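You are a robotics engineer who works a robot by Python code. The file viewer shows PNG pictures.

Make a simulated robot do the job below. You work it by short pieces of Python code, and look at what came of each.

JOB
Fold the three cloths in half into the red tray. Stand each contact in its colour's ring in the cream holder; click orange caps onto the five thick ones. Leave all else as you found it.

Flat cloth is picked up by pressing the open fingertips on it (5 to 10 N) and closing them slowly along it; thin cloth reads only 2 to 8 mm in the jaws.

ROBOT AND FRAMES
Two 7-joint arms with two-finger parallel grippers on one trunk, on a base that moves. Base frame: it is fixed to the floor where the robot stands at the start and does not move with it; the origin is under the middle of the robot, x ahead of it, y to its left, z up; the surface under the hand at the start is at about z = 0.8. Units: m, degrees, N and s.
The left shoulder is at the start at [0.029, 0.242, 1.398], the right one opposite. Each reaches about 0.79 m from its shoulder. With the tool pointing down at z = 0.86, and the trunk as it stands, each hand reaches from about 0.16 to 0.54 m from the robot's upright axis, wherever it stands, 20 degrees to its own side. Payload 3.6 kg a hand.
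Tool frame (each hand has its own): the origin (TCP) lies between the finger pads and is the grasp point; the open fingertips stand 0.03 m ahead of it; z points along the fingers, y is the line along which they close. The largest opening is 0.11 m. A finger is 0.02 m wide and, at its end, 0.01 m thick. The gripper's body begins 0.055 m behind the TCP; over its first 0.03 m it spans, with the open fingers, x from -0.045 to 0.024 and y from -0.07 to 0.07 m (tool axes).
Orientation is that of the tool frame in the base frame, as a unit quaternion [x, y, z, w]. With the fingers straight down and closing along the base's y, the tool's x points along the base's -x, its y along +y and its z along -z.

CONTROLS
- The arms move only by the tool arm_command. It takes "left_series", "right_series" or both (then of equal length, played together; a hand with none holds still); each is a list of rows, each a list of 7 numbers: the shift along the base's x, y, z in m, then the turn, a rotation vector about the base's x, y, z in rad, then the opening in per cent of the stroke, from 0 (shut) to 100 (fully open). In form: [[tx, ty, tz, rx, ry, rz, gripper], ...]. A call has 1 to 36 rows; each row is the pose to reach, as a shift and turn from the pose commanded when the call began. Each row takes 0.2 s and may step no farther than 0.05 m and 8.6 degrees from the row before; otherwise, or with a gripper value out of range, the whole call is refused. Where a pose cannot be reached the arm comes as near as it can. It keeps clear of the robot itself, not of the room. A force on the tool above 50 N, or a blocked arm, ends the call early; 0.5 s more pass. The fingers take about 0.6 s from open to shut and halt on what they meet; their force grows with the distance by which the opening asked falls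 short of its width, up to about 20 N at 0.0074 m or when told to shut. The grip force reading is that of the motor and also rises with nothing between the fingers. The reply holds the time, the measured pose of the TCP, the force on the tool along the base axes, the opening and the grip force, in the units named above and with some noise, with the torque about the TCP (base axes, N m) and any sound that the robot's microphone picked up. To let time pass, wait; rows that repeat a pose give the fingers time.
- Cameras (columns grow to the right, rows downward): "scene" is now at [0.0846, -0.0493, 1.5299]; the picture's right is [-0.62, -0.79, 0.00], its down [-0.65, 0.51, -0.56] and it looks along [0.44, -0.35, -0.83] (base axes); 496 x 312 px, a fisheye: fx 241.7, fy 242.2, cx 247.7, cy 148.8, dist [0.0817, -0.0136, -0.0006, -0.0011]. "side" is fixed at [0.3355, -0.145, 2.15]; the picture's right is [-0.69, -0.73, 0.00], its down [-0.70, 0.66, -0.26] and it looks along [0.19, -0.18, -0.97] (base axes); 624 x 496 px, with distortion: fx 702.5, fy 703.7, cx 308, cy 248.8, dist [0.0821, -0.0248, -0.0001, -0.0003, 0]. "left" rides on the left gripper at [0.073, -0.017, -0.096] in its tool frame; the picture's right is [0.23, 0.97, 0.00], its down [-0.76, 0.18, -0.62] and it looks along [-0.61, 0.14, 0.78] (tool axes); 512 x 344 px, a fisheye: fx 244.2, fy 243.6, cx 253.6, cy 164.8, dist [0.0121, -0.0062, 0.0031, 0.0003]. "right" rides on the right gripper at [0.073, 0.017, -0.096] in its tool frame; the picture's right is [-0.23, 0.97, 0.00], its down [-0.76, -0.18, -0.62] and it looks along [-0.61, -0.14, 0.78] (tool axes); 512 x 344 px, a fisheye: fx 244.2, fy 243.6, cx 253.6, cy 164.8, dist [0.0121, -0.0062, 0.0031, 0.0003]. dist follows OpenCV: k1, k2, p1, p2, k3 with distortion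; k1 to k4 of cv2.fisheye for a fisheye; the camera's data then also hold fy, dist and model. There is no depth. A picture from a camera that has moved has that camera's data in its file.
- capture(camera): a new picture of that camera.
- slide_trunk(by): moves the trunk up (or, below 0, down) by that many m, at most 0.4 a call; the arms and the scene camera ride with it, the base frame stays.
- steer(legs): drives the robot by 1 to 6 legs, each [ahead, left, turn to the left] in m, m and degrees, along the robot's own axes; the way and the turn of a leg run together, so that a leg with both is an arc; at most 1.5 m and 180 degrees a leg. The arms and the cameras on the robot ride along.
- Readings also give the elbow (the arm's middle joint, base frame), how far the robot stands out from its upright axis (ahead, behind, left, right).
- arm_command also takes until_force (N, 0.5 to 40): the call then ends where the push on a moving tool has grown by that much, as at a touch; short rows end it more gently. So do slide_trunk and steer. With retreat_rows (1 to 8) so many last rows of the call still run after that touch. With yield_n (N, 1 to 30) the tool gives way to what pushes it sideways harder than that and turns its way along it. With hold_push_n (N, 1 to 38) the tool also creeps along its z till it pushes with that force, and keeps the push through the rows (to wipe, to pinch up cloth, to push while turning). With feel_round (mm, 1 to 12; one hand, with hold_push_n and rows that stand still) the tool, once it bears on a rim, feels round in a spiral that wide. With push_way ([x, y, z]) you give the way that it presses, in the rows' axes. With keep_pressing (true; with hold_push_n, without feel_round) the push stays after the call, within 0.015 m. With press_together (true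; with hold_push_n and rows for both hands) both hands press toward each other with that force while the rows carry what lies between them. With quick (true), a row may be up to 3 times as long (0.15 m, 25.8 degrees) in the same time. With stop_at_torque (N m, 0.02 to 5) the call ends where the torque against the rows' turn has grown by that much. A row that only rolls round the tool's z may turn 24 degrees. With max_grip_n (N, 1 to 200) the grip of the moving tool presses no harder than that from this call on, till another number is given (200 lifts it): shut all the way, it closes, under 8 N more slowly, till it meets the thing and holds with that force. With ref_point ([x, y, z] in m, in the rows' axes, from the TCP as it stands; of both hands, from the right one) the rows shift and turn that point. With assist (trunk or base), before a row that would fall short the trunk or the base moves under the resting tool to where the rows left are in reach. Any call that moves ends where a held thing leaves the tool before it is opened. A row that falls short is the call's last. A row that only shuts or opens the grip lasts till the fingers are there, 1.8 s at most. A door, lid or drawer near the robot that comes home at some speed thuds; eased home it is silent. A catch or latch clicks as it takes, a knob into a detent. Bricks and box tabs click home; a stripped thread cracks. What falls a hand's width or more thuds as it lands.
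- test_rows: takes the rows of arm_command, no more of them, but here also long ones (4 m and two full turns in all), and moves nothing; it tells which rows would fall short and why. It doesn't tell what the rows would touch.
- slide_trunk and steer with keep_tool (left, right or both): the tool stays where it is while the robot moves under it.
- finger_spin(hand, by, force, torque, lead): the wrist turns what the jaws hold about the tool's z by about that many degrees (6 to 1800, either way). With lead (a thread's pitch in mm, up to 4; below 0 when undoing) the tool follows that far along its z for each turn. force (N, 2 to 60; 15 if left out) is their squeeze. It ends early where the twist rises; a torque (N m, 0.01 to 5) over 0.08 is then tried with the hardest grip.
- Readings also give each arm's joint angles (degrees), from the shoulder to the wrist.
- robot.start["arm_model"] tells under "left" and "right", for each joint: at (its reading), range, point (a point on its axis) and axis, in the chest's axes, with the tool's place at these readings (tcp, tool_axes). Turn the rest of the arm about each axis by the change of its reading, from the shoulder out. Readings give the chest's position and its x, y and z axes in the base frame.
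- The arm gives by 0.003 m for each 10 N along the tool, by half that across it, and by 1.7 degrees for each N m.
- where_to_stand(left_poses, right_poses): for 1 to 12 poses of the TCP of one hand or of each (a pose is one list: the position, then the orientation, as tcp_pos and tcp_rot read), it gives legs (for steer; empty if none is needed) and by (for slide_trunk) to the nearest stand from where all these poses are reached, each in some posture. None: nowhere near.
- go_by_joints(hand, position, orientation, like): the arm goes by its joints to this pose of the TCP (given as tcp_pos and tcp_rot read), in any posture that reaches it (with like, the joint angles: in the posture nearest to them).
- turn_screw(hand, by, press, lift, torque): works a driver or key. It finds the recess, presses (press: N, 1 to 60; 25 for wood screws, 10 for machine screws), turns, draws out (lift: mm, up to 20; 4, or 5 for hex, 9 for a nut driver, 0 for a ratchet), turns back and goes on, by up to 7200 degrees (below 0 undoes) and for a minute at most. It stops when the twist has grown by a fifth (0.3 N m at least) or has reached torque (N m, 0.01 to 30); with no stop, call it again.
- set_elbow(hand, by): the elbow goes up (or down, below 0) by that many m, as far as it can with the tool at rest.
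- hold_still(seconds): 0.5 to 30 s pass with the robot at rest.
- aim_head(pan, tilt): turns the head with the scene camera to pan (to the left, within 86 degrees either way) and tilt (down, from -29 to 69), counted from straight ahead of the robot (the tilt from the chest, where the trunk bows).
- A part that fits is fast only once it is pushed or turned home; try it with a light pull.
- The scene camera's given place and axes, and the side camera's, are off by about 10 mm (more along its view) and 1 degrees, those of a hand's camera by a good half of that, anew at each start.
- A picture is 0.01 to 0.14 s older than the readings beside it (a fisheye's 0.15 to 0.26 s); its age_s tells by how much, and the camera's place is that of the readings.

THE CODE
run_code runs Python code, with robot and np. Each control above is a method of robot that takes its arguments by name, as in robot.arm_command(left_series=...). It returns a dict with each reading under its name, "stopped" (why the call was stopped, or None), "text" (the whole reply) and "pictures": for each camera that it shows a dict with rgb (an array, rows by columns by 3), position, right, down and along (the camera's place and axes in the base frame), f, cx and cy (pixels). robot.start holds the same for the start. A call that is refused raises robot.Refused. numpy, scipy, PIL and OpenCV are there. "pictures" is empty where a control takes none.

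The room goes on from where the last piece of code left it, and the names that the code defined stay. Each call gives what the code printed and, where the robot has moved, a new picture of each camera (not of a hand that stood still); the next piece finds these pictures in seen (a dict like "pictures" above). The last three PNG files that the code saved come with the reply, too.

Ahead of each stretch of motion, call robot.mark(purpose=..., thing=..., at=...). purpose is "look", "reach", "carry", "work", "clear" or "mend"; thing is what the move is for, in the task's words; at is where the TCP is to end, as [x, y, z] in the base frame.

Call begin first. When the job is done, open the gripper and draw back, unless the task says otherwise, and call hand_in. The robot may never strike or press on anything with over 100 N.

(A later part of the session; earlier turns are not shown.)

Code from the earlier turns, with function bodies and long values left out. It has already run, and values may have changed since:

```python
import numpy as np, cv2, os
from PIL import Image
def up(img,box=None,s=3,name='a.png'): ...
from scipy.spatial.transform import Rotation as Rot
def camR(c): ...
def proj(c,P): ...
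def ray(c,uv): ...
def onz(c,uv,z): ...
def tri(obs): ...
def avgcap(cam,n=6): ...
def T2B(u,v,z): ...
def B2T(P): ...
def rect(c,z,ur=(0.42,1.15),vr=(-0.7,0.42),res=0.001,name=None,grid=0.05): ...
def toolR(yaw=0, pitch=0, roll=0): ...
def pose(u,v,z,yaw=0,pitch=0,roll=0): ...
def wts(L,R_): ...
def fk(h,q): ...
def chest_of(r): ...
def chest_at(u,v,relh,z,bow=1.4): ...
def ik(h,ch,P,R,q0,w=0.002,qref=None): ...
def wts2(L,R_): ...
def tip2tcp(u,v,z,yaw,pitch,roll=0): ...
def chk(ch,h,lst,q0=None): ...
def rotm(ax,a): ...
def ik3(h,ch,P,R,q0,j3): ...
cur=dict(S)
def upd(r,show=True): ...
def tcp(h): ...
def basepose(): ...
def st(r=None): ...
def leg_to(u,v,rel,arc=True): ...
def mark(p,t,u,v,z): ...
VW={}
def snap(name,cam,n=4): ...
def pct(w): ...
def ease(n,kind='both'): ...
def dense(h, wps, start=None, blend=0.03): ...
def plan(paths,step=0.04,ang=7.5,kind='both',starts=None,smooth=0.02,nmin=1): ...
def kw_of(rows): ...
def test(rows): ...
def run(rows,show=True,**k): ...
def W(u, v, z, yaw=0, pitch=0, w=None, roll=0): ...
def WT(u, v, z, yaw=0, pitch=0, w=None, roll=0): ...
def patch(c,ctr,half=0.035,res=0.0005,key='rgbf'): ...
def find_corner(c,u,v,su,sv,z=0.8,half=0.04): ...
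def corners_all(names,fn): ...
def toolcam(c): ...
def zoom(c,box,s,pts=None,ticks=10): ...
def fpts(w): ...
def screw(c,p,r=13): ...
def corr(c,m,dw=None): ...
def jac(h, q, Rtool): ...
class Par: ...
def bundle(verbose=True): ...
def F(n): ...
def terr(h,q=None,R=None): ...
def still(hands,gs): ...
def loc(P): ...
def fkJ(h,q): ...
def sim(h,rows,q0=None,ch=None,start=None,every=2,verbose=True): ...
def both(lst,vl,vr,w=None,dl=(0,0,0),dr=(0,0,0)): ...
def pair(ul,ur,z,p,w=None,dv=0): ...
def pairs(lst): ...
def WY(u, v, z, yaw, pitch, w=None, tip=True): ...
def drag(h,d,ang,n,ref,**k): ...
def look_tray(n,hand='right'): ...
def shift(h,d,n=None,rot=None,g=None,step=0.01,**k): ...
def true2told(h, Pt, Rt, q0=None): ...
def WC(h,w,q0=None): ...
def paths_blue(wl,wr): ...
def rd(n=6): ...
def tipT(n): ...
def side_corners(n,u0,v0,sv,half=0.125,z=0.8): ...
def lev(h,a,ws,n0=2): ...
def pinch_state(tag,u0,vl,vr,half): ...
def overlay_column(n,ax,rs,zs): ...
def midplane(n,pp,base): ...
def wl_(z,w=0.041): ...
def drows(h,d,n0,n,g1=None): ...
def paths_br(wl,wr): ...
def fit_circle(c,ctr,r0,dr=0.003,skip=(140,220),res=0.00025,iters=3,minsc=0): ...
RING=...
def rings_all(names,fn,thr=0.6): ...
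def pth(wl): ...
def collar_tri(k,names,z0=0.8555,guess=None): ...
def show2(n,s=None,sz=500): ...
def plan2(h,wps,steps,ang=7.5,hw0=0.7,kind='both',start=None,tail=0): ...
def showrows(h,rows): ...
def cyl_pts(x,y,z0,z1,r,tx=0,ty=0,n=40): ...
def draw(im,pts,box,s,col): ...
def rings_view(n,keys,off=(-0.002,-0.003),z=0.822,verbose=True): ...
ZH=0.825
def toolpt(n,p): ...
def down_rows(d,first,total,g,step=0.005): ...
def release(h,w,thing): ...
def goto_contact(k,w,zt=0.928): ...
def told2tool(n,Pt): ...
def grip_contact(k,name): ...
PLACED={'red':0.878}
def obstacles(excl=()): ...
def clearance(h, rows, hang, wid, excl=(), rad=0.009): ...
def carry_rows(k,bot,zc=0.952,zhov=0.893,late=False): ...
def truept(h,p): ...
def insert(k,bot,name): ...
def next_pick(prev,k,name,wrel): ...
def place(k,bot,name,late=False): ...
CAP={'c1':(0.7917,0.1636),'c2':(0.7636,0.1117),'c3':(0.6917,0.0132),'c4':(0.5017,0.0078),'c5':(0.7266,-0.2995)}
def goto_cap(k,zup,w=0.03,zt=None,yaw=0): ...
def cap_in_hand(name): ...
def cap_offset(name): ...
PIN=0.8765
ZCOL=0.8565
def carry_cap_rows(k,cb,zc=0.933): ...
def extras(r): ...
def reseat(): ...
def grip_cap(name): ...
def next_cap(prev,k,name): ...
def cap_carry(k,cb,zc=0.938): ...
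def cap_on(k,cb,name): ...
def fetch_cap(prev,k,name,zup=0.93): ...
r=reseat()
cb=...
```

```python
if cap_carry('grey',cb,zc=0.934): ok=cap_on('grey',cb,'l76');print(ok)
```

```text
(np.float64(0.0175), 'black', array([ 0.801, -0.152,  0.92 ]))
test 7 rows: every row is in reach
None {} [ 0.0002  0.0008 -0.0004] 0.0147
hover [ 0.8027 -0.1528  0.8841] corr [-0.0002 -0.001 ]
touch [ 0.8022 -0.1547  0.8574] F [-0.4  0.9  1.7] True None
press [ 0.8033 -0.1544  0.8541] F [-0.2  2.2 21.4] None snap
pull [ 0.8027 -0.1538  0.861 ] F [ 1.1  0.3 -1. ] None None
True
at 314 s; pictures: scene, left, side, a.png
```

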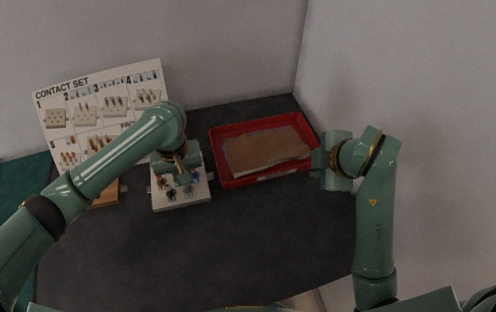

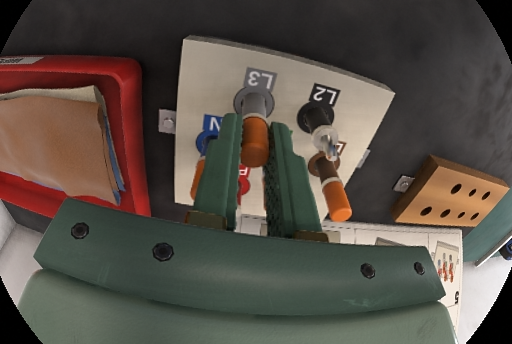

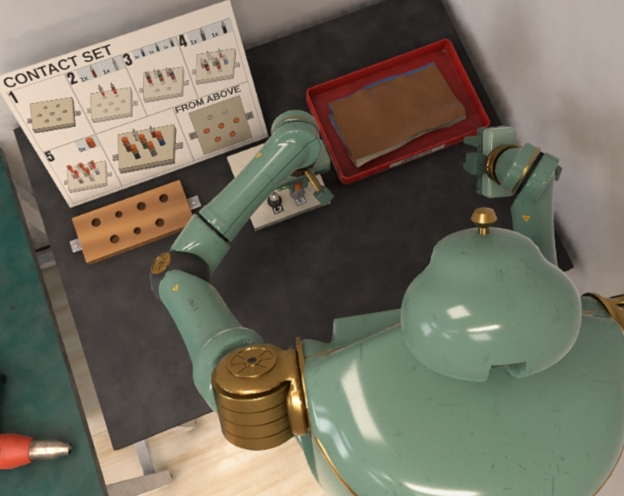

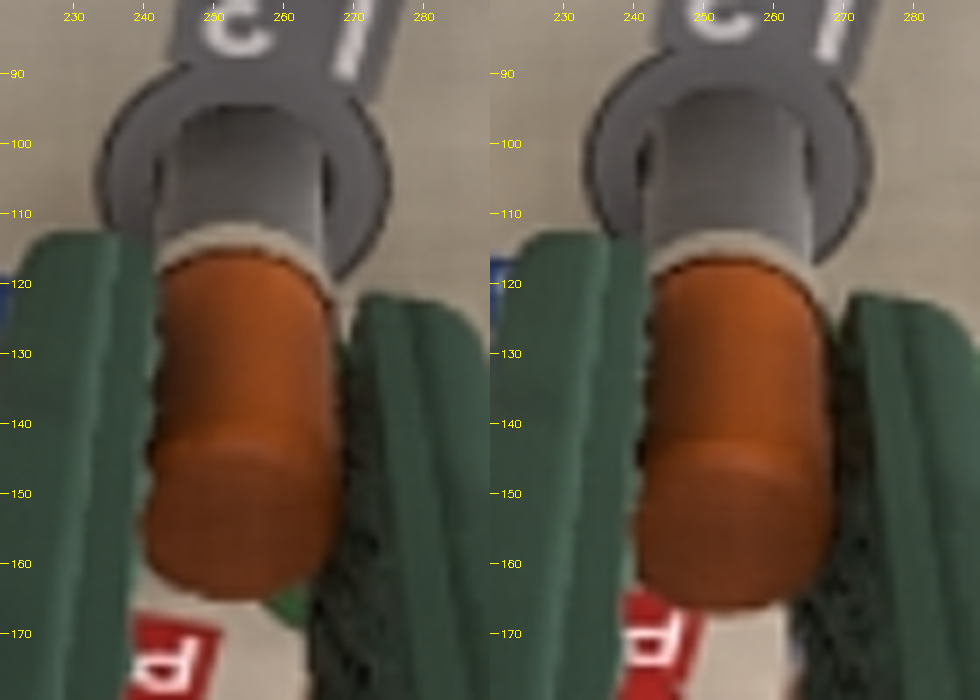

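```python
u,v=CAP['c4'];P0=B2T(tcp('left')[0])
for dz in (0.04,0.06,0.08):
    wps=[W(0.70,-0.09,0.90-dz+0.02,w=0.03),W(u+0.025,v-0.01,0.885-dz,w=0.03),W(u,v,0.870-dz,w=0.03),W(u,v,0.836-dz,w=0.03),W(u,v,0.86-dz,w=0.03),W(0.7,-0.07,0.93-dz,w=0.03),W(0.802,-0.105,0.93-dz,w=0.03),W(0.802,-0.105,0.88-dz,w=0.03)]
    rows=plan2('left',wps,0.045)
    print(dz);test(rows);q,el=sim('left',rows['left'],every=3)
ori=list(Rot.from_matrix(toolR(0,0,0)).as_quat())
print(robot.where_to_stand(left_poses=[list(T2B(u,v,0.836))+ori,list(T2B(u,v,0.875))+ori,list(T2B(0.802,-0.105,0.88))+ori,list(T2B(0.802,-0.105,0.935))+ori])['text'])
```

```text
0.04
test 19 rows: every row is in reach
   left 0 [ 0.779 -0.138  0.893] [  45.   28.  -57.   99.   90. -122.  109.] elbow [0.645 0.117 1.059] err 0.0
   left 3 [ 0.667 -0.073  0.873] [  30.   44.  -59.  124.   83. -118.  117.] elbow [0.582 0.203 1.055] err 0.0
   left 6 [ 0.553 -0.015  0.85 ] [  11.   57.  -63.  139.   62. -106.  118.] elbow [0.511 0.268 1.079] err 0.0
   left 9 [0.516 0.002 0.821] [  4.  59. -66. 137.  49. -97. 116.] elbow [0.488 0.281 1.085] err 0.0
   left 12 [ 0.628 -0.042  0.865] [  23.   51.  -59.  131.   77. -112.  115.] elbow [0.553 0.238 1.067] err 0.0
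   left 15 [ 0.746 -0.086  0.89 ] [  39.   39.  -56.  111.   90. -119.  109.] elbow [0.619 0.174 1.065] err 0.0
   left 18 [ 0.802 -0.105  0.84 ] [  40.   29.  -54.   90.   80. -110.   93.] elbow [0.629 0.126 1.047] err 0.0
0.06
test 19 rows: every row is in reach
   left 0 [ 0.78  -0.139  0.889] [  44.   28.  -57.   99.   89. -122.  108.] elbow [0.643 0.116 1.057] err 0.0
   left 3 [ 0.67  -0.075  0.854] [  28.   42.  -59.  121.   79. -115.  113.] elbow [0.576 0.199 1.047] err 0.0
   left 6 [ 0.555 -0.017  0.831] [   9.   55.  -63.  135.   59. -103.  115.] elbow [0.506 0.264 1.072] err 0.0
   left 9 [0.515 0.003 0.8  ] [  2.  58. -66. 133.  46. -93. 113.] elbow [0.482 0.277 1.078] err 0.0
   left 12 [ 0.627 -0.041  0.844] [  20.   50.  -59.  128.   72. -109.  112.] elbow [0.545 0.235 1.06 ] err 0.0
   left 15 [ 0.746 -0.086  0.87 ] [  37.   38.  -56.  108.   86. -116.  106.] elbow [0.612 0.171 1.057] err 0.0
   left 18 [ 0.802 -0.105  0.82 ] [  39.   28.  -55.   87.   77. -106.   90.] elbow [0.624 0.122 1.042] err 0.0
0.08
test 19 rows: every row is in reach
   left 0 [ 0.781 -0.139  0.885] [  44.   28.  -57.   98.   88. -121.  107.] elbow [0.643 0.114 1.056] err 0.0
   left 3 [ 0.676 -0.078  0.835] [  27.   41.  -59.  117.   76. -112.  109.] elbow [0.572 0.192 1.04 ] err 0.0
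   left 6 [ 0.559 -0.019  0.812] [   9.   54.  -63.  131.   56. -100.  112.] elbow [0.503 0.258 1.064] err 0.0
   left 9 [0.513 0.004 0.778] [  1.  56. -66. 128.  43. -89. 110.] elbow [0.477 0.272 1.071] err 0.0
   left 12 [ 0.625 -0.04   0.823] [  18.   49.  -60.  125.   68. -105.  109.] elbow [0.538 0.233 1.054] err 0.0
   left 15 [ 0.745 -0.085  0.85 ] [  35.   37.  -56.  106.   82. -113.  102.] elbow [0.606 0.168 1.049] err 0.0
   left 18 [ 0.802 -0.105  0.8  ] [  38.   27.  -55.   83.   74. -102.   87.] elbow [0.621 0.116 1.037] err 0.0
legs: [[0.0, -0.15, 0.0]]
by: 0.0
at 314 s; pictures: scene, side
```

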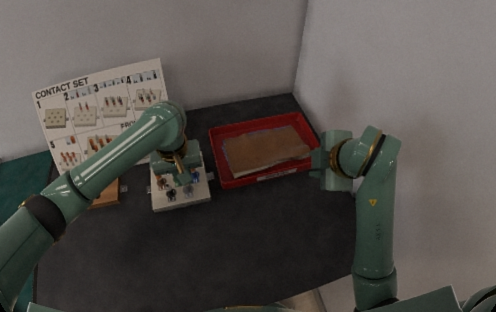

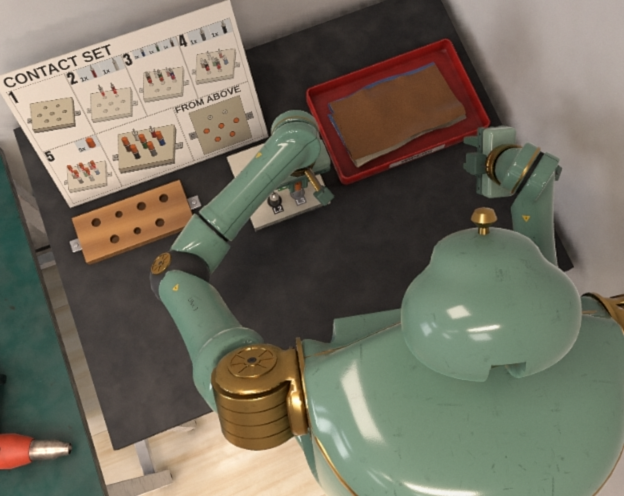

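```python
r=reseat()
if r['stopped']:
    release('left',0.031,'orange cap');PLACED['grey']=0.883
    P=B2T(tcp('left')[0]);mark('clear','orange cap',P[0],P[1],P[2]+0.06)
    r=upd(robot.slide_trunk(by=0.06))
    rows,e=None,None
    h='left';P0=B2T(tcp(h)[0]);R0=tcp(h)[1];u,v=CAP['c4']
    qq,_=sim(h,plan2(h,[W(0.7,-0.09,0.93,w=0.03),W(u,v,0.87,w=0.03),W(u,v,0.836,w=0.03)],0.045)[h],verbose=False)
    end=WC(h,W(u,v,0.836,w=0.032),qq);e=B2T(end[0]);d=e[:2]-P0[:2];L=np.linalg.norm(d);d/=L
    mid=lambda s,z:(T2B(*(P0[:2]+d*s),z),end[1],pct(0.032))
    rows=plan2(h,[mid(0.07,P0[2]-0.008),mid(L-0.02,0.883),mid(L,0.869),end],[0.045,0.047,0.022,0.018],hw0=0.5)
    showrows(h,rows);print(clearance(h,rows,0,0.032));test(rows);sim(h,rows[h],every=3)
    c=snap('s77','side',4);print(proj(F('s77'),T2B(u,v,0.8245)[None]))
```

```text
reseat True {'stopped in row 4 (left hand)': "the force on the tool changed by as much as was asked; the commanded pose now lies on the row's line, as far along as the tool got"} [ 0.801  -0.1519  0.89  ] F [ 2.  -0.1 -1.1]
t 317.4 base [  0.328  -0.195 -12.2  ] chest [ 0.346 -0.196  1.329] bow 2.9 out [0.51, 0.32, 0.44, 0.3]
  left tcp [ 0.8006 -0.1526  0.9488] z [ 0.001  0.006 -1.   ] x [-1.     0.    -0.001] w 0.0307 gf 0.1 F [ 0.   0.8 -0.1] 
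      elbow [0.673 0.106 1.165] q [56.6, 28.0, -72.9, 89.2, 92.4, -107.0, 103.0]
  right tcp [ 0.705  -0.4571  1.04  ] z [ 0.542  0.002 -0.84 ] x [-0.217 -0.966 -0.142] w 0.0354 gf 0.1 F [-0.1  0.2 -0.1] 
      elbow [ 0.375 -0.441  1.021] q [8.6, -0.8, -7.9, 128.2, 137.8, 126.3, 57.4]
   [ 0.7772 -0.1399  0.9458] [ 0.  0. -0.] 28.5
   [ 0.7382 -0.1187  0.9399] [ 0.   0.1 -0.1] 29.1
   [ 0.6984 -0.0971  0.9301] [ 0.   0.1 -0.1] 29.1
   [ 0.6585 -0.0755  0.9197] [ 0.   0.1 -0.1] 29.1
   [ 0.6186 -0.0538  0.9093] [ 0.   0.1 -0.1] 29.1
   [ 0.5787 -0.0322  0.8988] [ 0.   0.1 -0.1] 29.1
   [ 0.5389 -0.0105  0.8884] [ 0.   0.1 -0.1] 29.1
   [0.5108 0.0047 0.8769] [ 0.   0.1 -0.1] 29.1
   [0.5011 0.01   0.8624] [ 0.   0.1 -0.1] 29.1
   [0.5008 0.0102 0.8446] [ 0.   0.1 -0.1] 29.1
   [0.5008 0.0102 0.8357] [ 0.   0.1 -0.1] 29.1
(np.float64(0.0333), 'grey', array([ 0.781, -0.142,  0.946]))
test 11 rows: every row is in reach
   left 0 [ 0.777 -0.14   0.946] [  55.   31.  -74.   96.   92. -107.  106.] elbow [0.666 0.125 1.162] err 0.0
   left 3 [ 0.659 -0.075  0.92 ] [  43.   47.  -78.  121.   81. -104.  117.] elbow [0.612 0.206 1.152] err 0.0
   left 6 [ 0.539 -0.011  0.888] [ 27.  59. -86. 135.  57. -95. 122.] elbow [0.544 0.266 1.158] err 0.0
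   left 9 [0.501 0.01  0.845] [ 19.  59. -90. 130.  43. -85. 121.] elbow [0.52  0.273 1.152] err 0.0
   left 10 [0.501 0.01  0.836] [ 19.  59. -90. 128.  42. -84. 120.] elbow [0.52  0.271 1.148] err 0.0
[[273.0095 364.7371]]
at 317 s; pictures: scene, right, left, side
```

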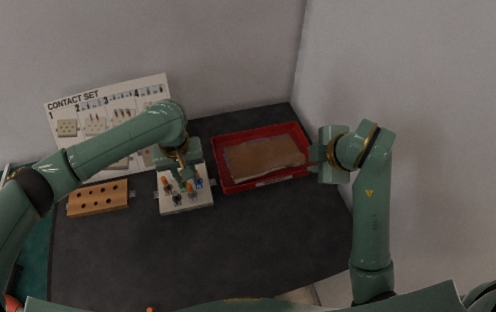

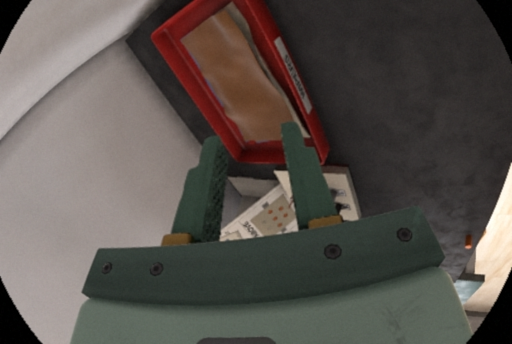

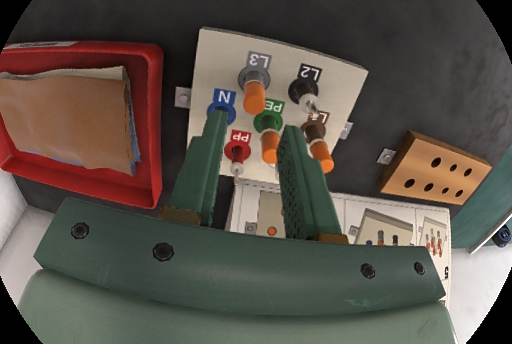

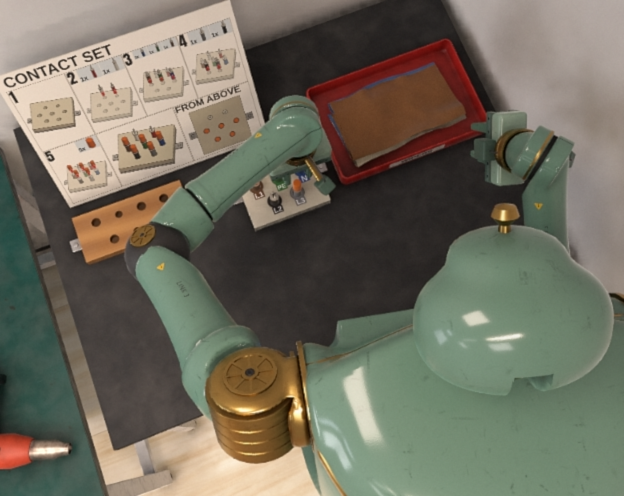

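```python
snap('r77','right',4);c=F('r77')
pp=proj(c,np.array([T2B(u,v,0.8255),T2B(u,v,0.800)]));print(pp)
Image.fromarray(zoom(c,(445,220,495,262),10,pp)).save('b.png')
sub=c['rgbf'][225:258,455:482];m=(sub[...,0]>1.8*sub[...,2])&(sub[...,0]>90)&(sub[...,0]>1.5*sub[...,1]);ys,xs=np.nonzero(m);cen=np.array([xs.mean()+455,ys.mean()+225]);print(cen,pp.mean(0))
if np.linalg.norm(cen-pp.mean(0))<3:
    mark('reach','orange cap',*e)
    r=run(rows);print('err',(B2T(tcp('left')[0])-e).round(4))
    snap('l78','left',3)
    Image.fromarray(zoom(F('l78'),(180,60,330,190),7)).save('a.png')
```

```text
[[468.4564 246.4086]
 [468.941  236.1772]]
[469.1667 243.75  ] [468.6987 241.2929]
  * left joints allow a turn about the tool's z of : [320.0, -130.0]
t 320.0 base [  0.328  -0.195 -12.2  ] chest [ 0.345 -0.196  1.329] bow 2.9 out [0.46, 0.32, 0.56, 0.3]
  left tcp [0.5004 0.0101 0.8364] z [-0.006  0.009 -1.   ] x [-1.     0.004  0.006] w 0.0307 gf 0.0 F [-0.1  0.7 -0.2] 
      elbow [0.517 0.27  1.148] q [18.7, 58.5, -89.0, 128.2, 42.4, -84.3, 119.6]
  right tcp [ 0.7045 -0.457   1.0411] z [ 0.543  0.003 -0.84 ] x [-0.216 -0.966 -0.143] w 0.0354 gf 0.0 F [-0.1  0.2 -0.3] 
      elbow [ 0.375 -0.441  1.021] q [8.7, -0.8, -7.9, 128.2, 137.8, 126.4, 57.3]
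err [-0.0004 -0.0001  0.0007]
at 320 s; pictures: scene, left, side, b.png, a.png
```

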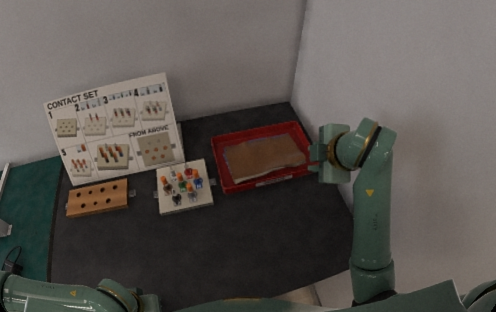

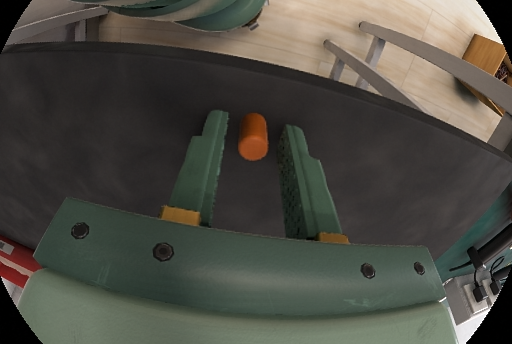

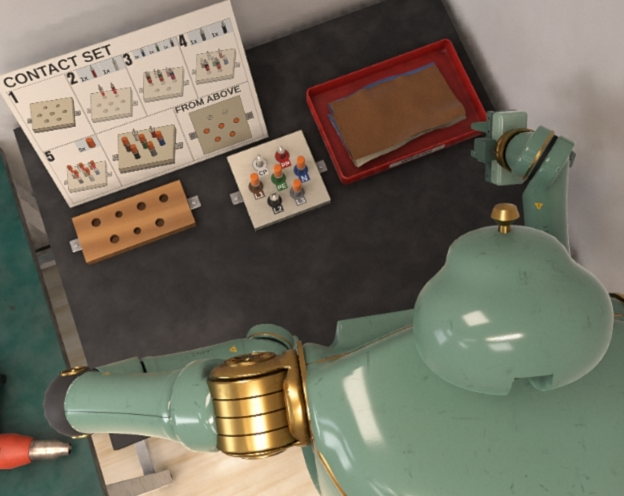

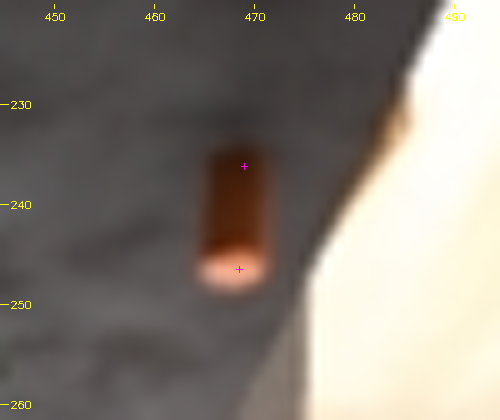

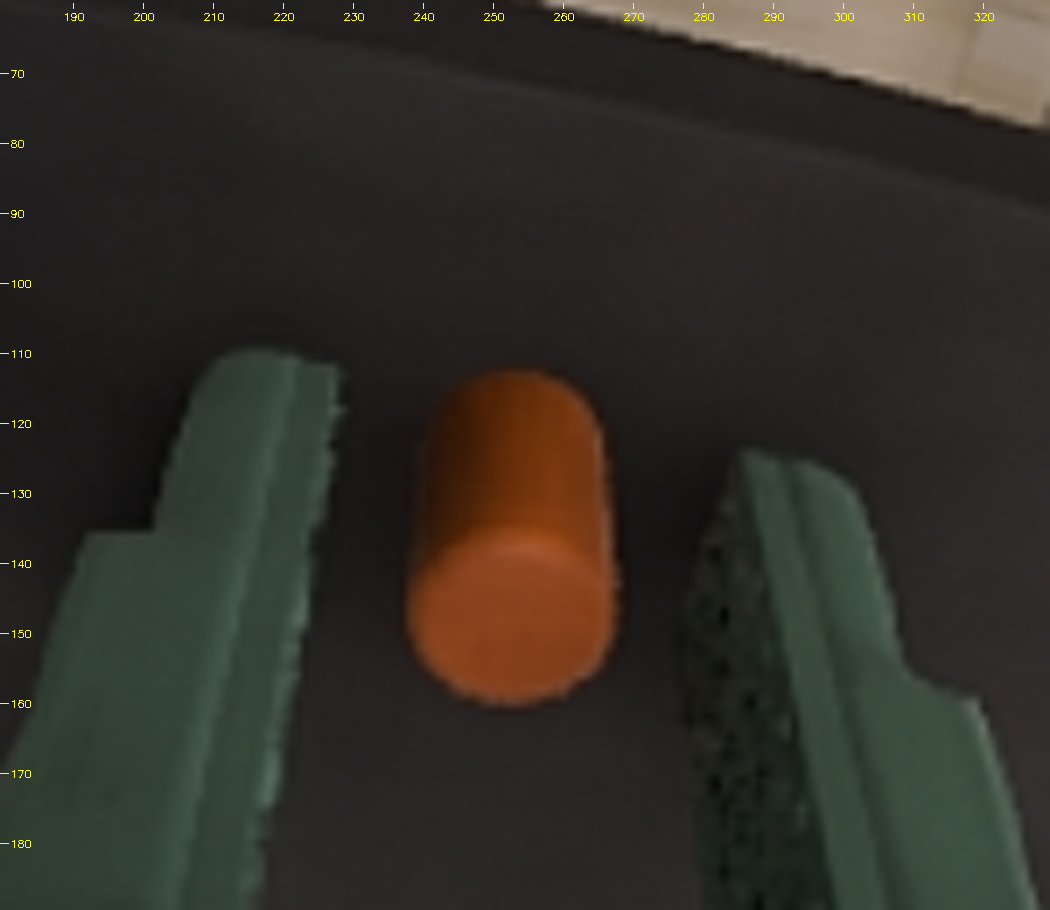

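```python
cb=grip_cap('l79')
if 0.013<cur['left_width']<0.017 and cur['left_finger_force']>15:
    h,P0,R0,end,e,L,mid=carry_cap_rows('black',cb)
    qq,_=sim(h,plan2(h,[mid(0.1,0.88),end],0.045)[h],verbose=False)
    end=WC(h,W(RING['black'][0]+cb[0],RING['black'][1],PIN+cb[2]+0.008,w=0),qq);e=B2T(end[0])
    rows=plan2(h,[(T2B(P0[0],P0[1],0.852),R0,0),mid(0.05,0.878),mid(L-0.08,0.932),mid(L-0.012,0.932),mid(L,e[2]+0.005),end],[0.018,0.04,0.045,0.045,0.02,0.015],hw0=0.5)
    cl=clearance(h,rows,cb[2],0.016,excl=('black',));print(cl);sim(h,rows[h],every=3)
    if test(rows) and cl[0]>0.008:
        mark('carry','orange cap',*e)
        r=run(rows,show=False);print(r['stopped'],extras(r),(B2T(tcp('left')[0])-e).round(4),cur['left_width'])
        upd(robot.hold_still(seconds=0.5),False)
        snap('l80','left',6);c=F('l80');print('cap bottom',truept('left',cb).round(4),RING['black'])
        o=rings_view('l80',['black','grey'],off=(0,0),z=ZH)
        box=(200,60,310,180);im=zoom(c,box,8);u,v=RING['black'];a=np.linspace(0,2*np.pi,40)
        for z,r_,col in((ZCOL,0.0088,(0,255,255)),(ZH,0.0148,(255,255,0)),(PIN,0.0023,(255,0,255))):
            draw(im,proj(c,np.array([T2B(u+r_*np.cos(t),v+r_*np.sin(t),z) for t in a])),box,8,col)
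        Image.fromarray(im).save('b.png')
```

```text
w 0.0147 gf 20.0 F [-0.4  0.8  0.2] None
edges 114.79 162.63 x bottom -0.0006 x top 0.0003 z bottom 0.0374
(np.float64(0.0192), 'grey', array([ 0.801, -0.103,  0.921]))
   left 0 [0.502 0.01  0.848] [ 19.  59. -89. 130.  44. -86. 120.] elbow [0.52  0.274 1.152] err 0.0
   left 3 [ 0.604 -0.029  0.895] [ 34.  55. -81. 128.  69. -96. 116.] elbow [0.572 0.248 1.159] err 0.0
   left 6 [ 0.726 -0.075  0.93 ] [  49.   45.  -75.  110.   87. -102.  107.] elbow [0.632 0.193 1.165] err 0.0
   left 9 [ 0.801 -0.103  0.921] [  53.   34.  -73.   90.   89. -101.   96.] elbow [0.657 0.142 1.16 ] err 0.0
test 10 rows: every row is in reach
None {} [ 0.0007 -0.0001 -0.0005] 0.0147
cap bottom [ 0.8024 -0.1053  0.8841] (np.float64(0.8020266432865846), np.float64(-0.10572241147913324))
l80 black [ 0.8031 -0.1057] 0.0147 0.85
l80 grey [ 0.8034 -0.1536] 0.0148 0.77
at 324 s; pictures: scene, left, side, a.png, b.png
```

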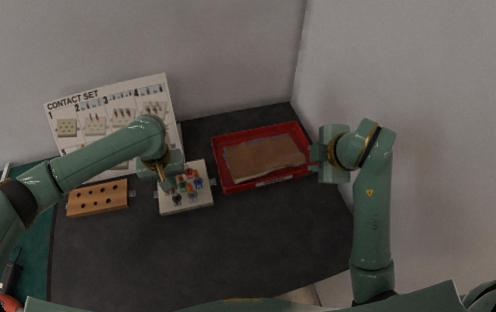

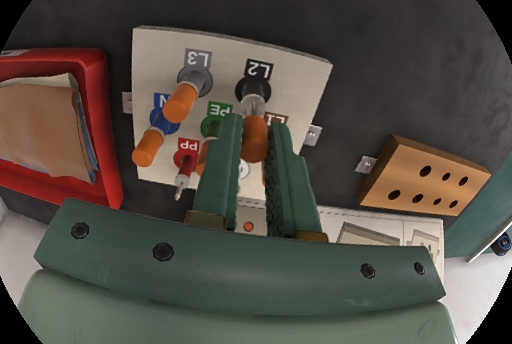

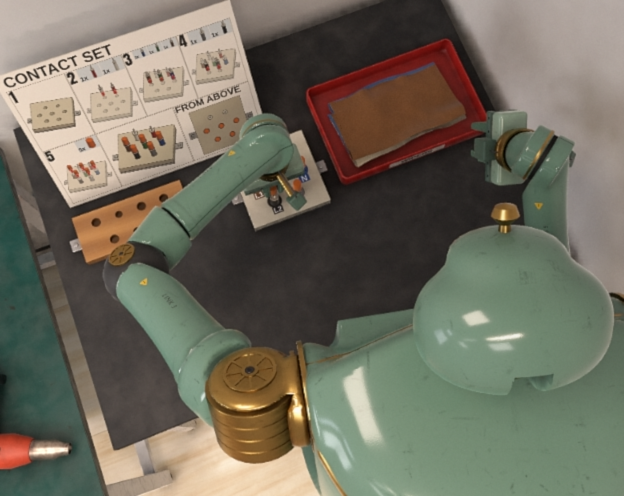

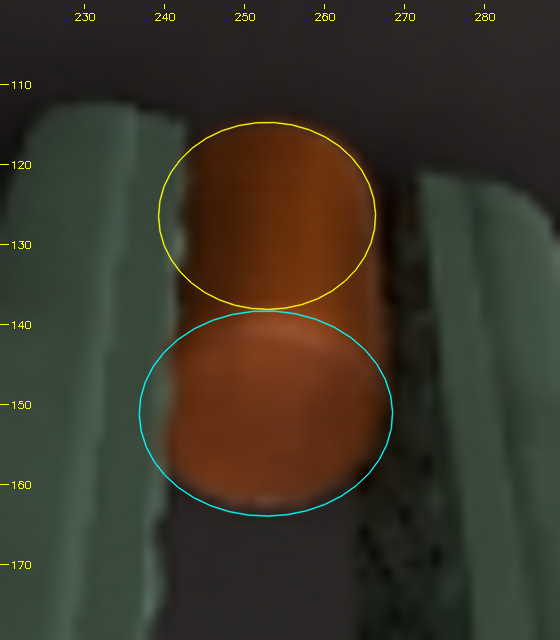

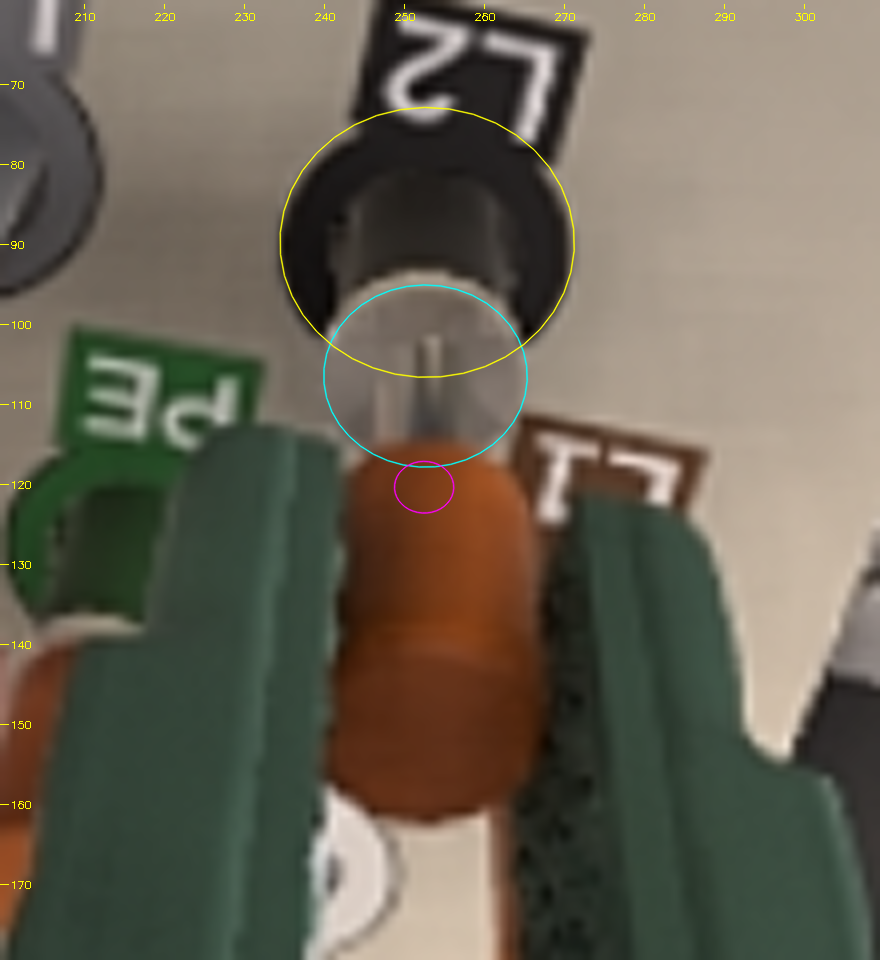

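```python
RING['black']=(0.8025,-0.1057)
ok=cap_on('black',cb,'l81');print(ok)
```

```text
hover [ 0.8024 -0.1053  0.8841] corr [ 0.0001 -0.0004]
touch [ 0.8023 -0.1061  0.8589] F [ 0.   0.2 -0.4] True snap
press [ 0.8042 -0.1063  0.8559] F [-0.5  2.7 19.6] None None
pull [ 0.8024 -0.1059  0.8633] F [-0.1  0.4 -1.1] None None
True
at 328 s; pictures: scene, left, side, a.png
```

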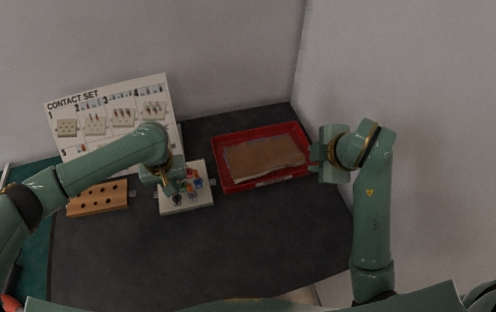

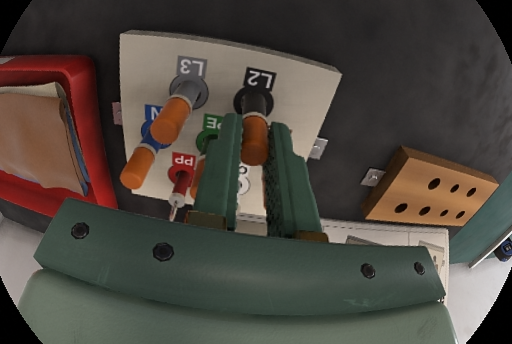

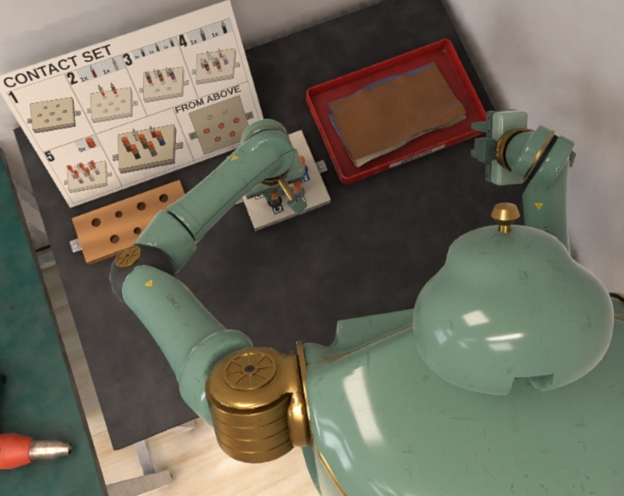

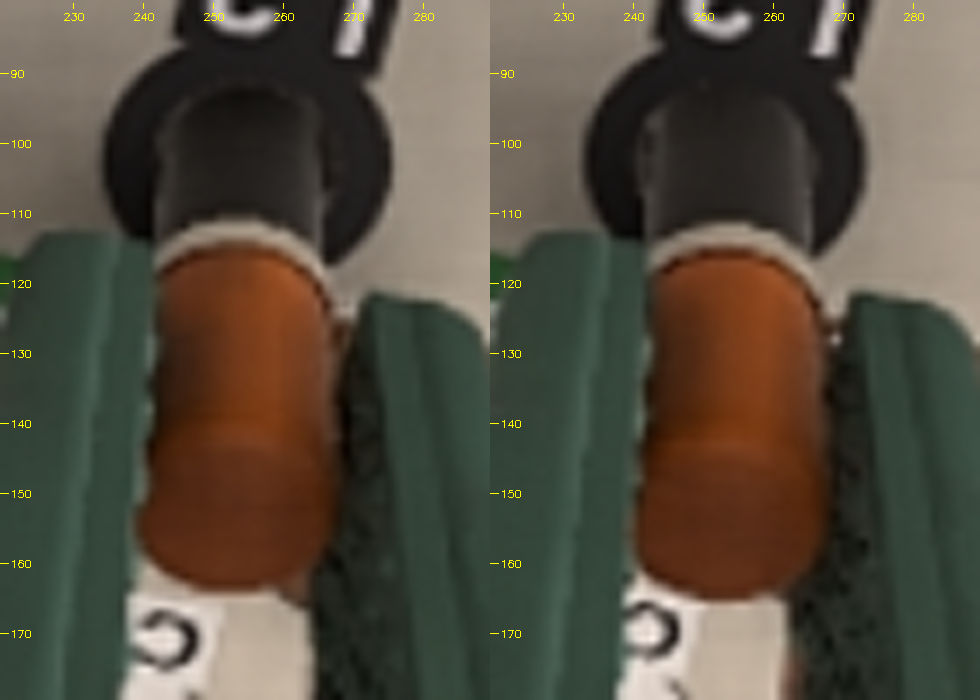

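```python
r=reseat()
if r['stopped']:
    release('left',0.029,'orange cap');PLACED['black']=0.883
    h='left';P0=B2T(tcp(h)[0]);R0=tcp(h)[1]
    rows=plan2(h,[(T2B(P0[0],P0[1],0.935),R0,None),W(0.77,-0.075,0.975,w=0.05),W(0.70,0.03,1.0,w=0.08)],[0.022,0.04,0.045],hw0=0.5)
    showrows(h,rows);print(clearance(h,rows,0,0.03,excl=('black',)))
    if test(rows):
        mark('clear','orange cap',0.70,0.03,1.0)
        r=run(rows)
        r=upd(robot.hold_still(seconds=1.0),False);print(extras(r))
        snap('l82','left',6);snap('s82','side',8);snap('sc82','scene',8);snap('r82','right',4)
        ims=[]
        for n in('l82','s82','sc82'):
            c=F(n);pp=proj(c,np.array([T2B(u,v,z) for u,v in RING.values() for z in(0.825,0.885)]))
            x0,y0=(pp.min(0)-14).astype(int).clip(0);x1,y1=(pp.max(0)+14).astype(int);s=520/max(x1-x0,y1-y0)
            im=cv2.resize(c['rgb'][y0:y1,x0:x1],None,fx=s,fy=s,interpolation=cv2.INTER_CUBIC);o_=np.zeros((520,520,3),np.uint8);o_[:im.shape[0],:im.shape[1]]=im[:520,:520];ims.append(o_)
        Image.fromarray(np.hstack(ims)).save('a.png')
```

```text
reseat True {'stopped in row 4 (left hand)': "the force on the tool changed by as much as was asked; the commanded pose now lies on the row's line, as far along as the tool got"} [ 0.8016 -0.1031  0.8923] F [0.3 0.7 0.7]
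   [ 0.8008 -0.103   0.9055] [0. 0. 0.] 26.4
   [ 0.8002 -0.1025  0.9283] [0. 0. 0.] 26.4
   [ 0.7856 -0.0892  0.9547] [-0.2  0.   0.1] 35.8
   [ 0.7627 -0.0636  0.977 ] [-0.4  0.   0.1] 48.3
   [ 0.7377 -0.0265  0.9865] [-0.4  0.   0.1] 58.0
   [0.7126 0.0112 0.9955] [-0.4  0.   0.1] 67.8
   [0.7  0.03 1.  ] [-0.4  0.   0.1] 72.7
(np.float64(0.0107), 'grey', array([ 0.801, -0.103,  0.892]))
test 7 rows: every row is in reach
  * left joints allow a turn about the tool's z of : [270.0, -70.0]
t 331.8 base [  0.328  -0.195 -12.2  ] chest [ 0.345 -0.196  1.33 ] bow 2.9 out [0.46, 0.32, 0.59, 0.3]
  left tcp [0.7005 0.0293 1.0009] z [ 0.003 -0.006 -1.   ] x [-1.    -0.006 -0.003] w 0.0797 gf 0.0 F [-0.1  0.4  0. ] 
      elbow [0.578 0.289 1.241] q [49.5, 68.8, -70.5, 127.9, 95.2, -98.7, 100.8]
  right tcp [ 0.7044 -0.457   1.041 ] z [ 0.543  0.003 -0.84 ] x [-0.216 -0.966 -0.143] w 0.0354 gf 0.0 F [-0.1 -0.1 -0.3] 
      elbow [ 0.373 -0.44   1.022] q [8.6, -0.9, -7.8, 128.2, 137.9, 126.1, 57.4]
{'left_mean force': [0.21, 0.39, -0.22], 'right_mean force': [0.06, 0.17, -0.28]}
at 333 s; pictures: scene, left, side, a.png
```

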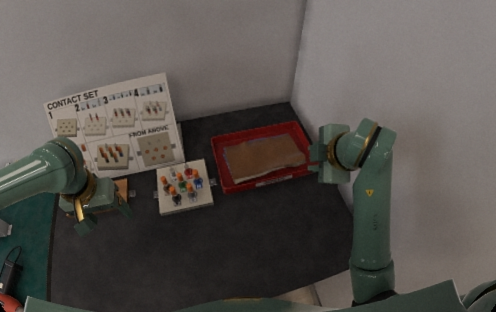

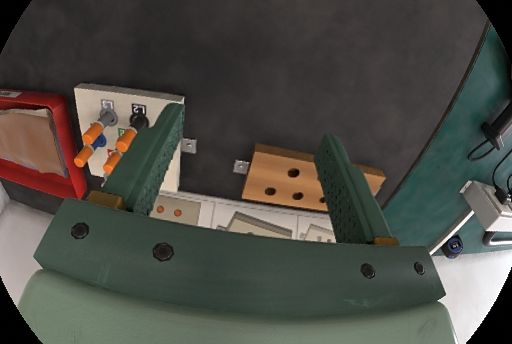

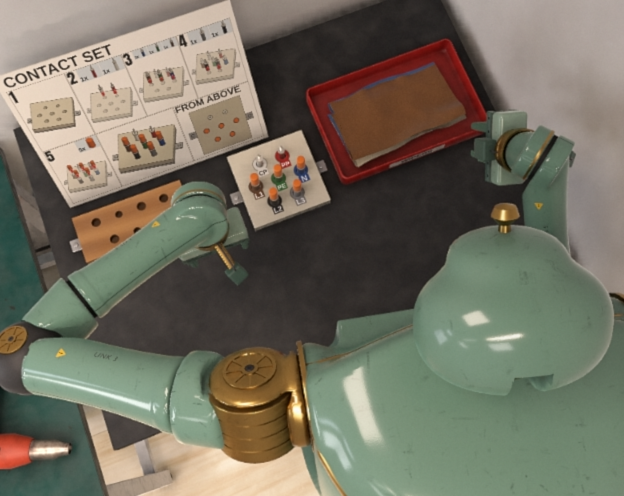

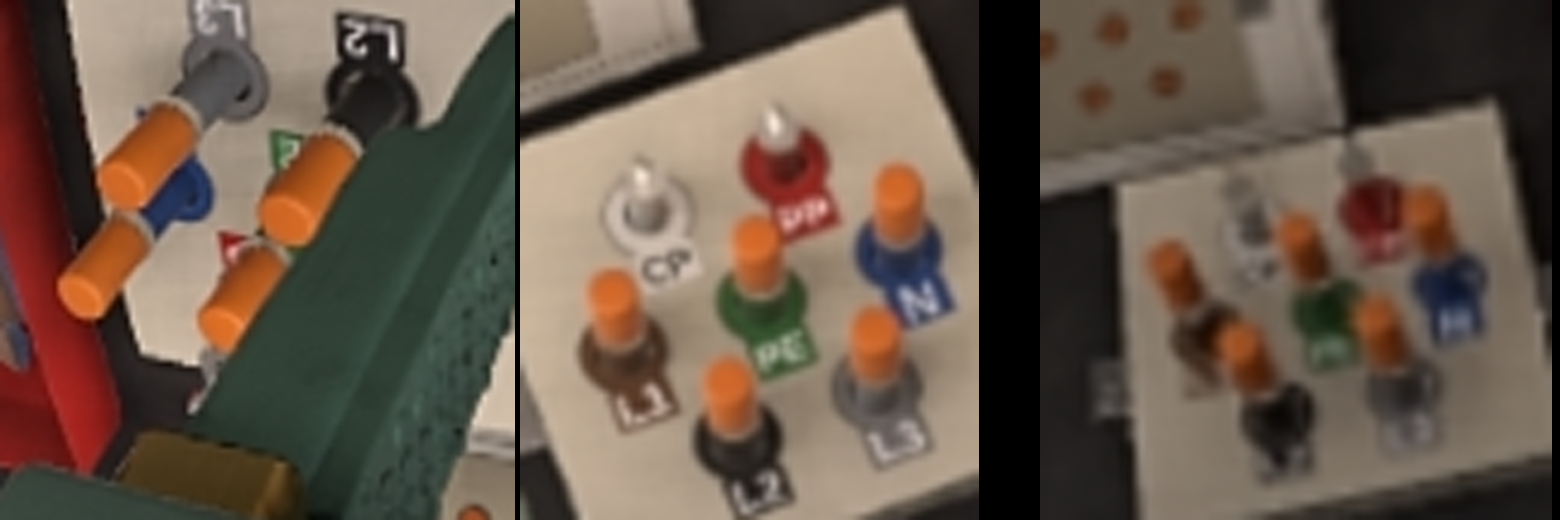

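```python
for k in('brown','green','blue','black','grey'):
    u,v=RING[k];obs=[]
    for n in('s82','l82','l80','l76','l74'):
        if (n=='l82' and k in('brown','green')) or (n=='l80' and k not in('grey','blue')) or (n=='l76' and k!='brown') or (n=='l74' and k not in('brown','green')): continue
        P,r_,fr,vis=fit_circle(F(n),(u,v,0.882),0.0078,dr=0.0018,skip=None);obs.append((F(n),proj(F(n),np.array(P)[None])[0]))
    P,e_=tri(obs);print(k,'cap top',B2T(P).round(4),'ring',np.round(RING[k],4),len(obs))
a=VW['s1']['rgb'];b=VW['s82']['rgb']
Image.fromarray(cv2.resize(np.hstack([a,b]),None,fx=1.25,fy=1.25,interpolation=cv2.INTER_CUBIC)).save('a.png')
Image.fromarray(rect(F('s82'),0.815,(0.76,1.04),(-0.60,-0.21),0.0004,grid=0.05)).save('b.png')
Image.fromarray(cv2.resize(VW['r82']['rgb'][0:200,130:360],None,fx=4,fy=4,interpolation=cv2.INTER_CUBIC)).save('c.png')
```

```text
brown cap top [ 0.842  -0.0817  0.884 ] ring [ 0.8434 -0.0815] 3
green cap top [ 0.8428 -0.1289  0.8848] ring [ 0.8439 -0.1295] 2
blue cap top [ 0.8428 -0.1765  0.8837] ring [ 0.8444 -0.1775] 3
black cap top [ 0.8018 -0.105   0.8837] ring [ 0.8025 -0.1057] 2
grey cap top [ 0.8014 -0.1529  0.8839] ring [ 0.8025 -0.1538] 3
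at 333 s; pictures: a.png, b.png, c.png
```

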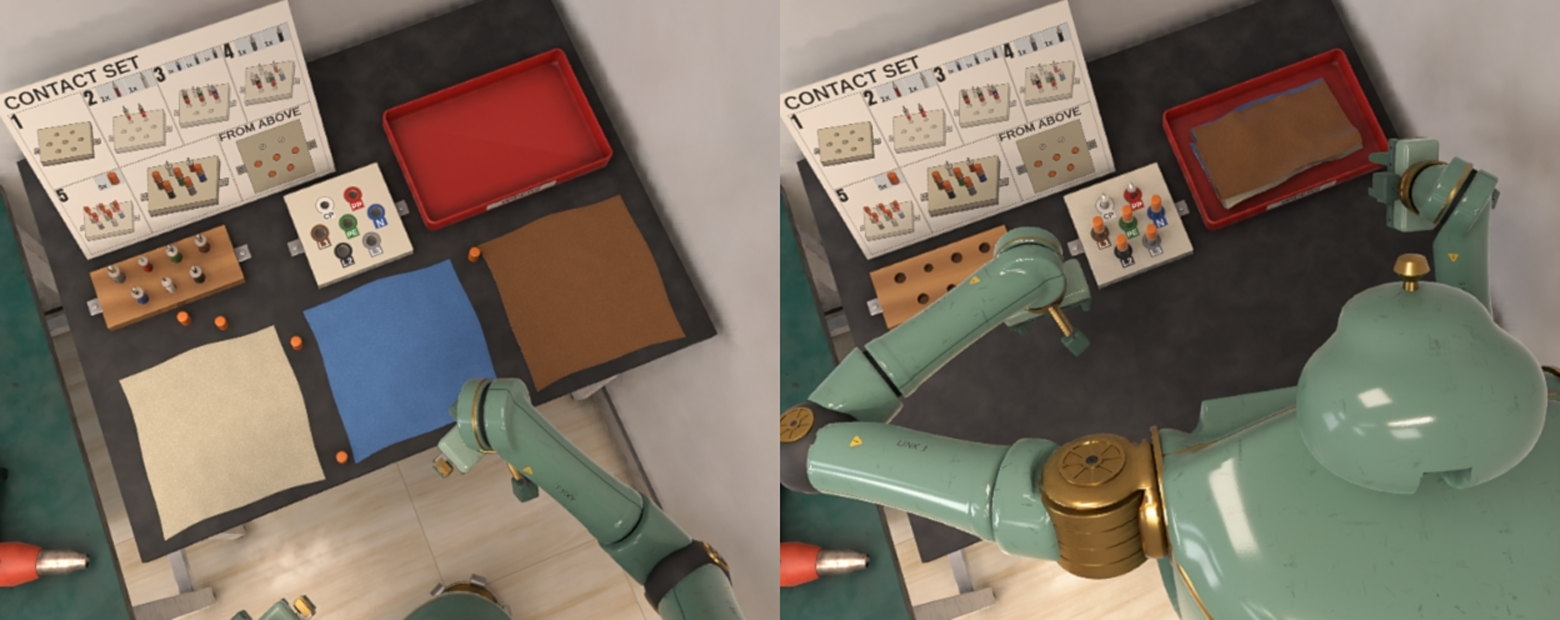

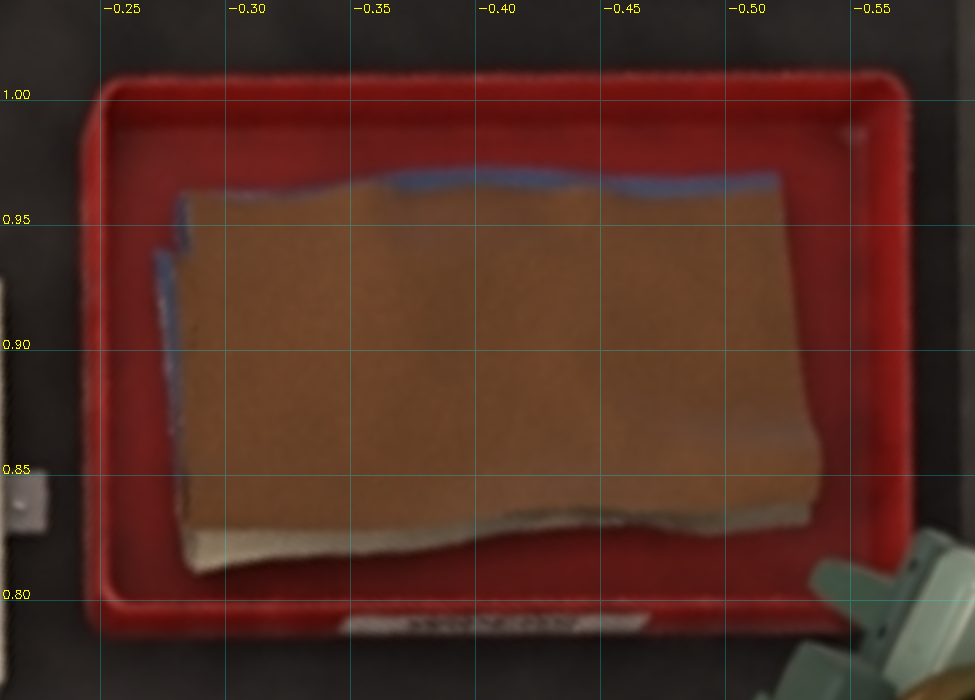

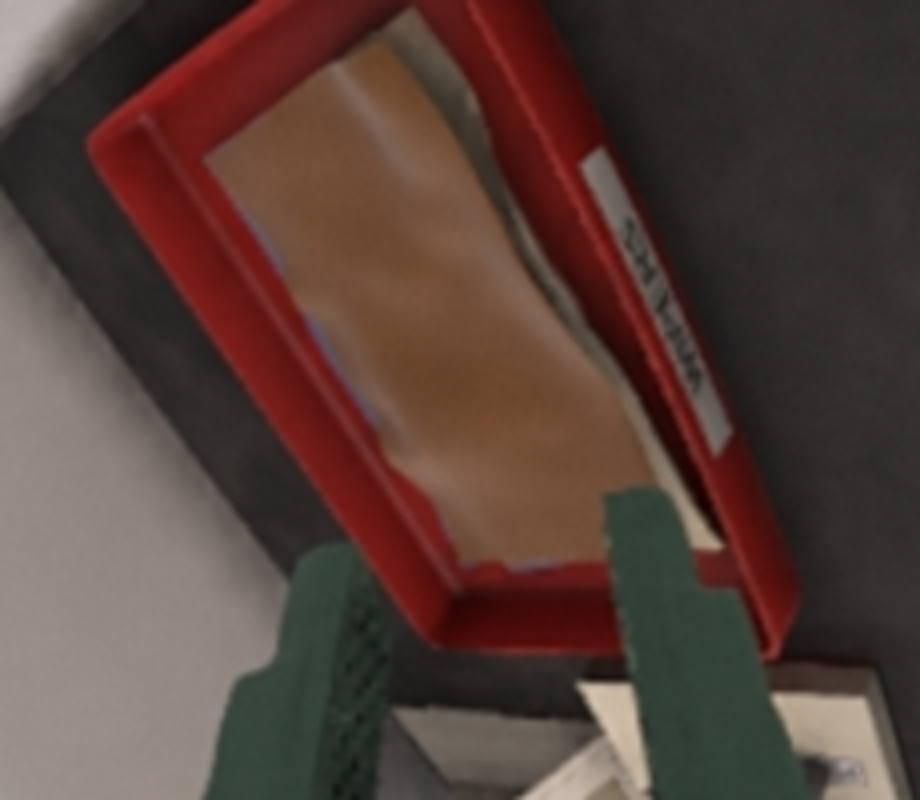

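Request:
hand_in()

```text
Handed in.
```

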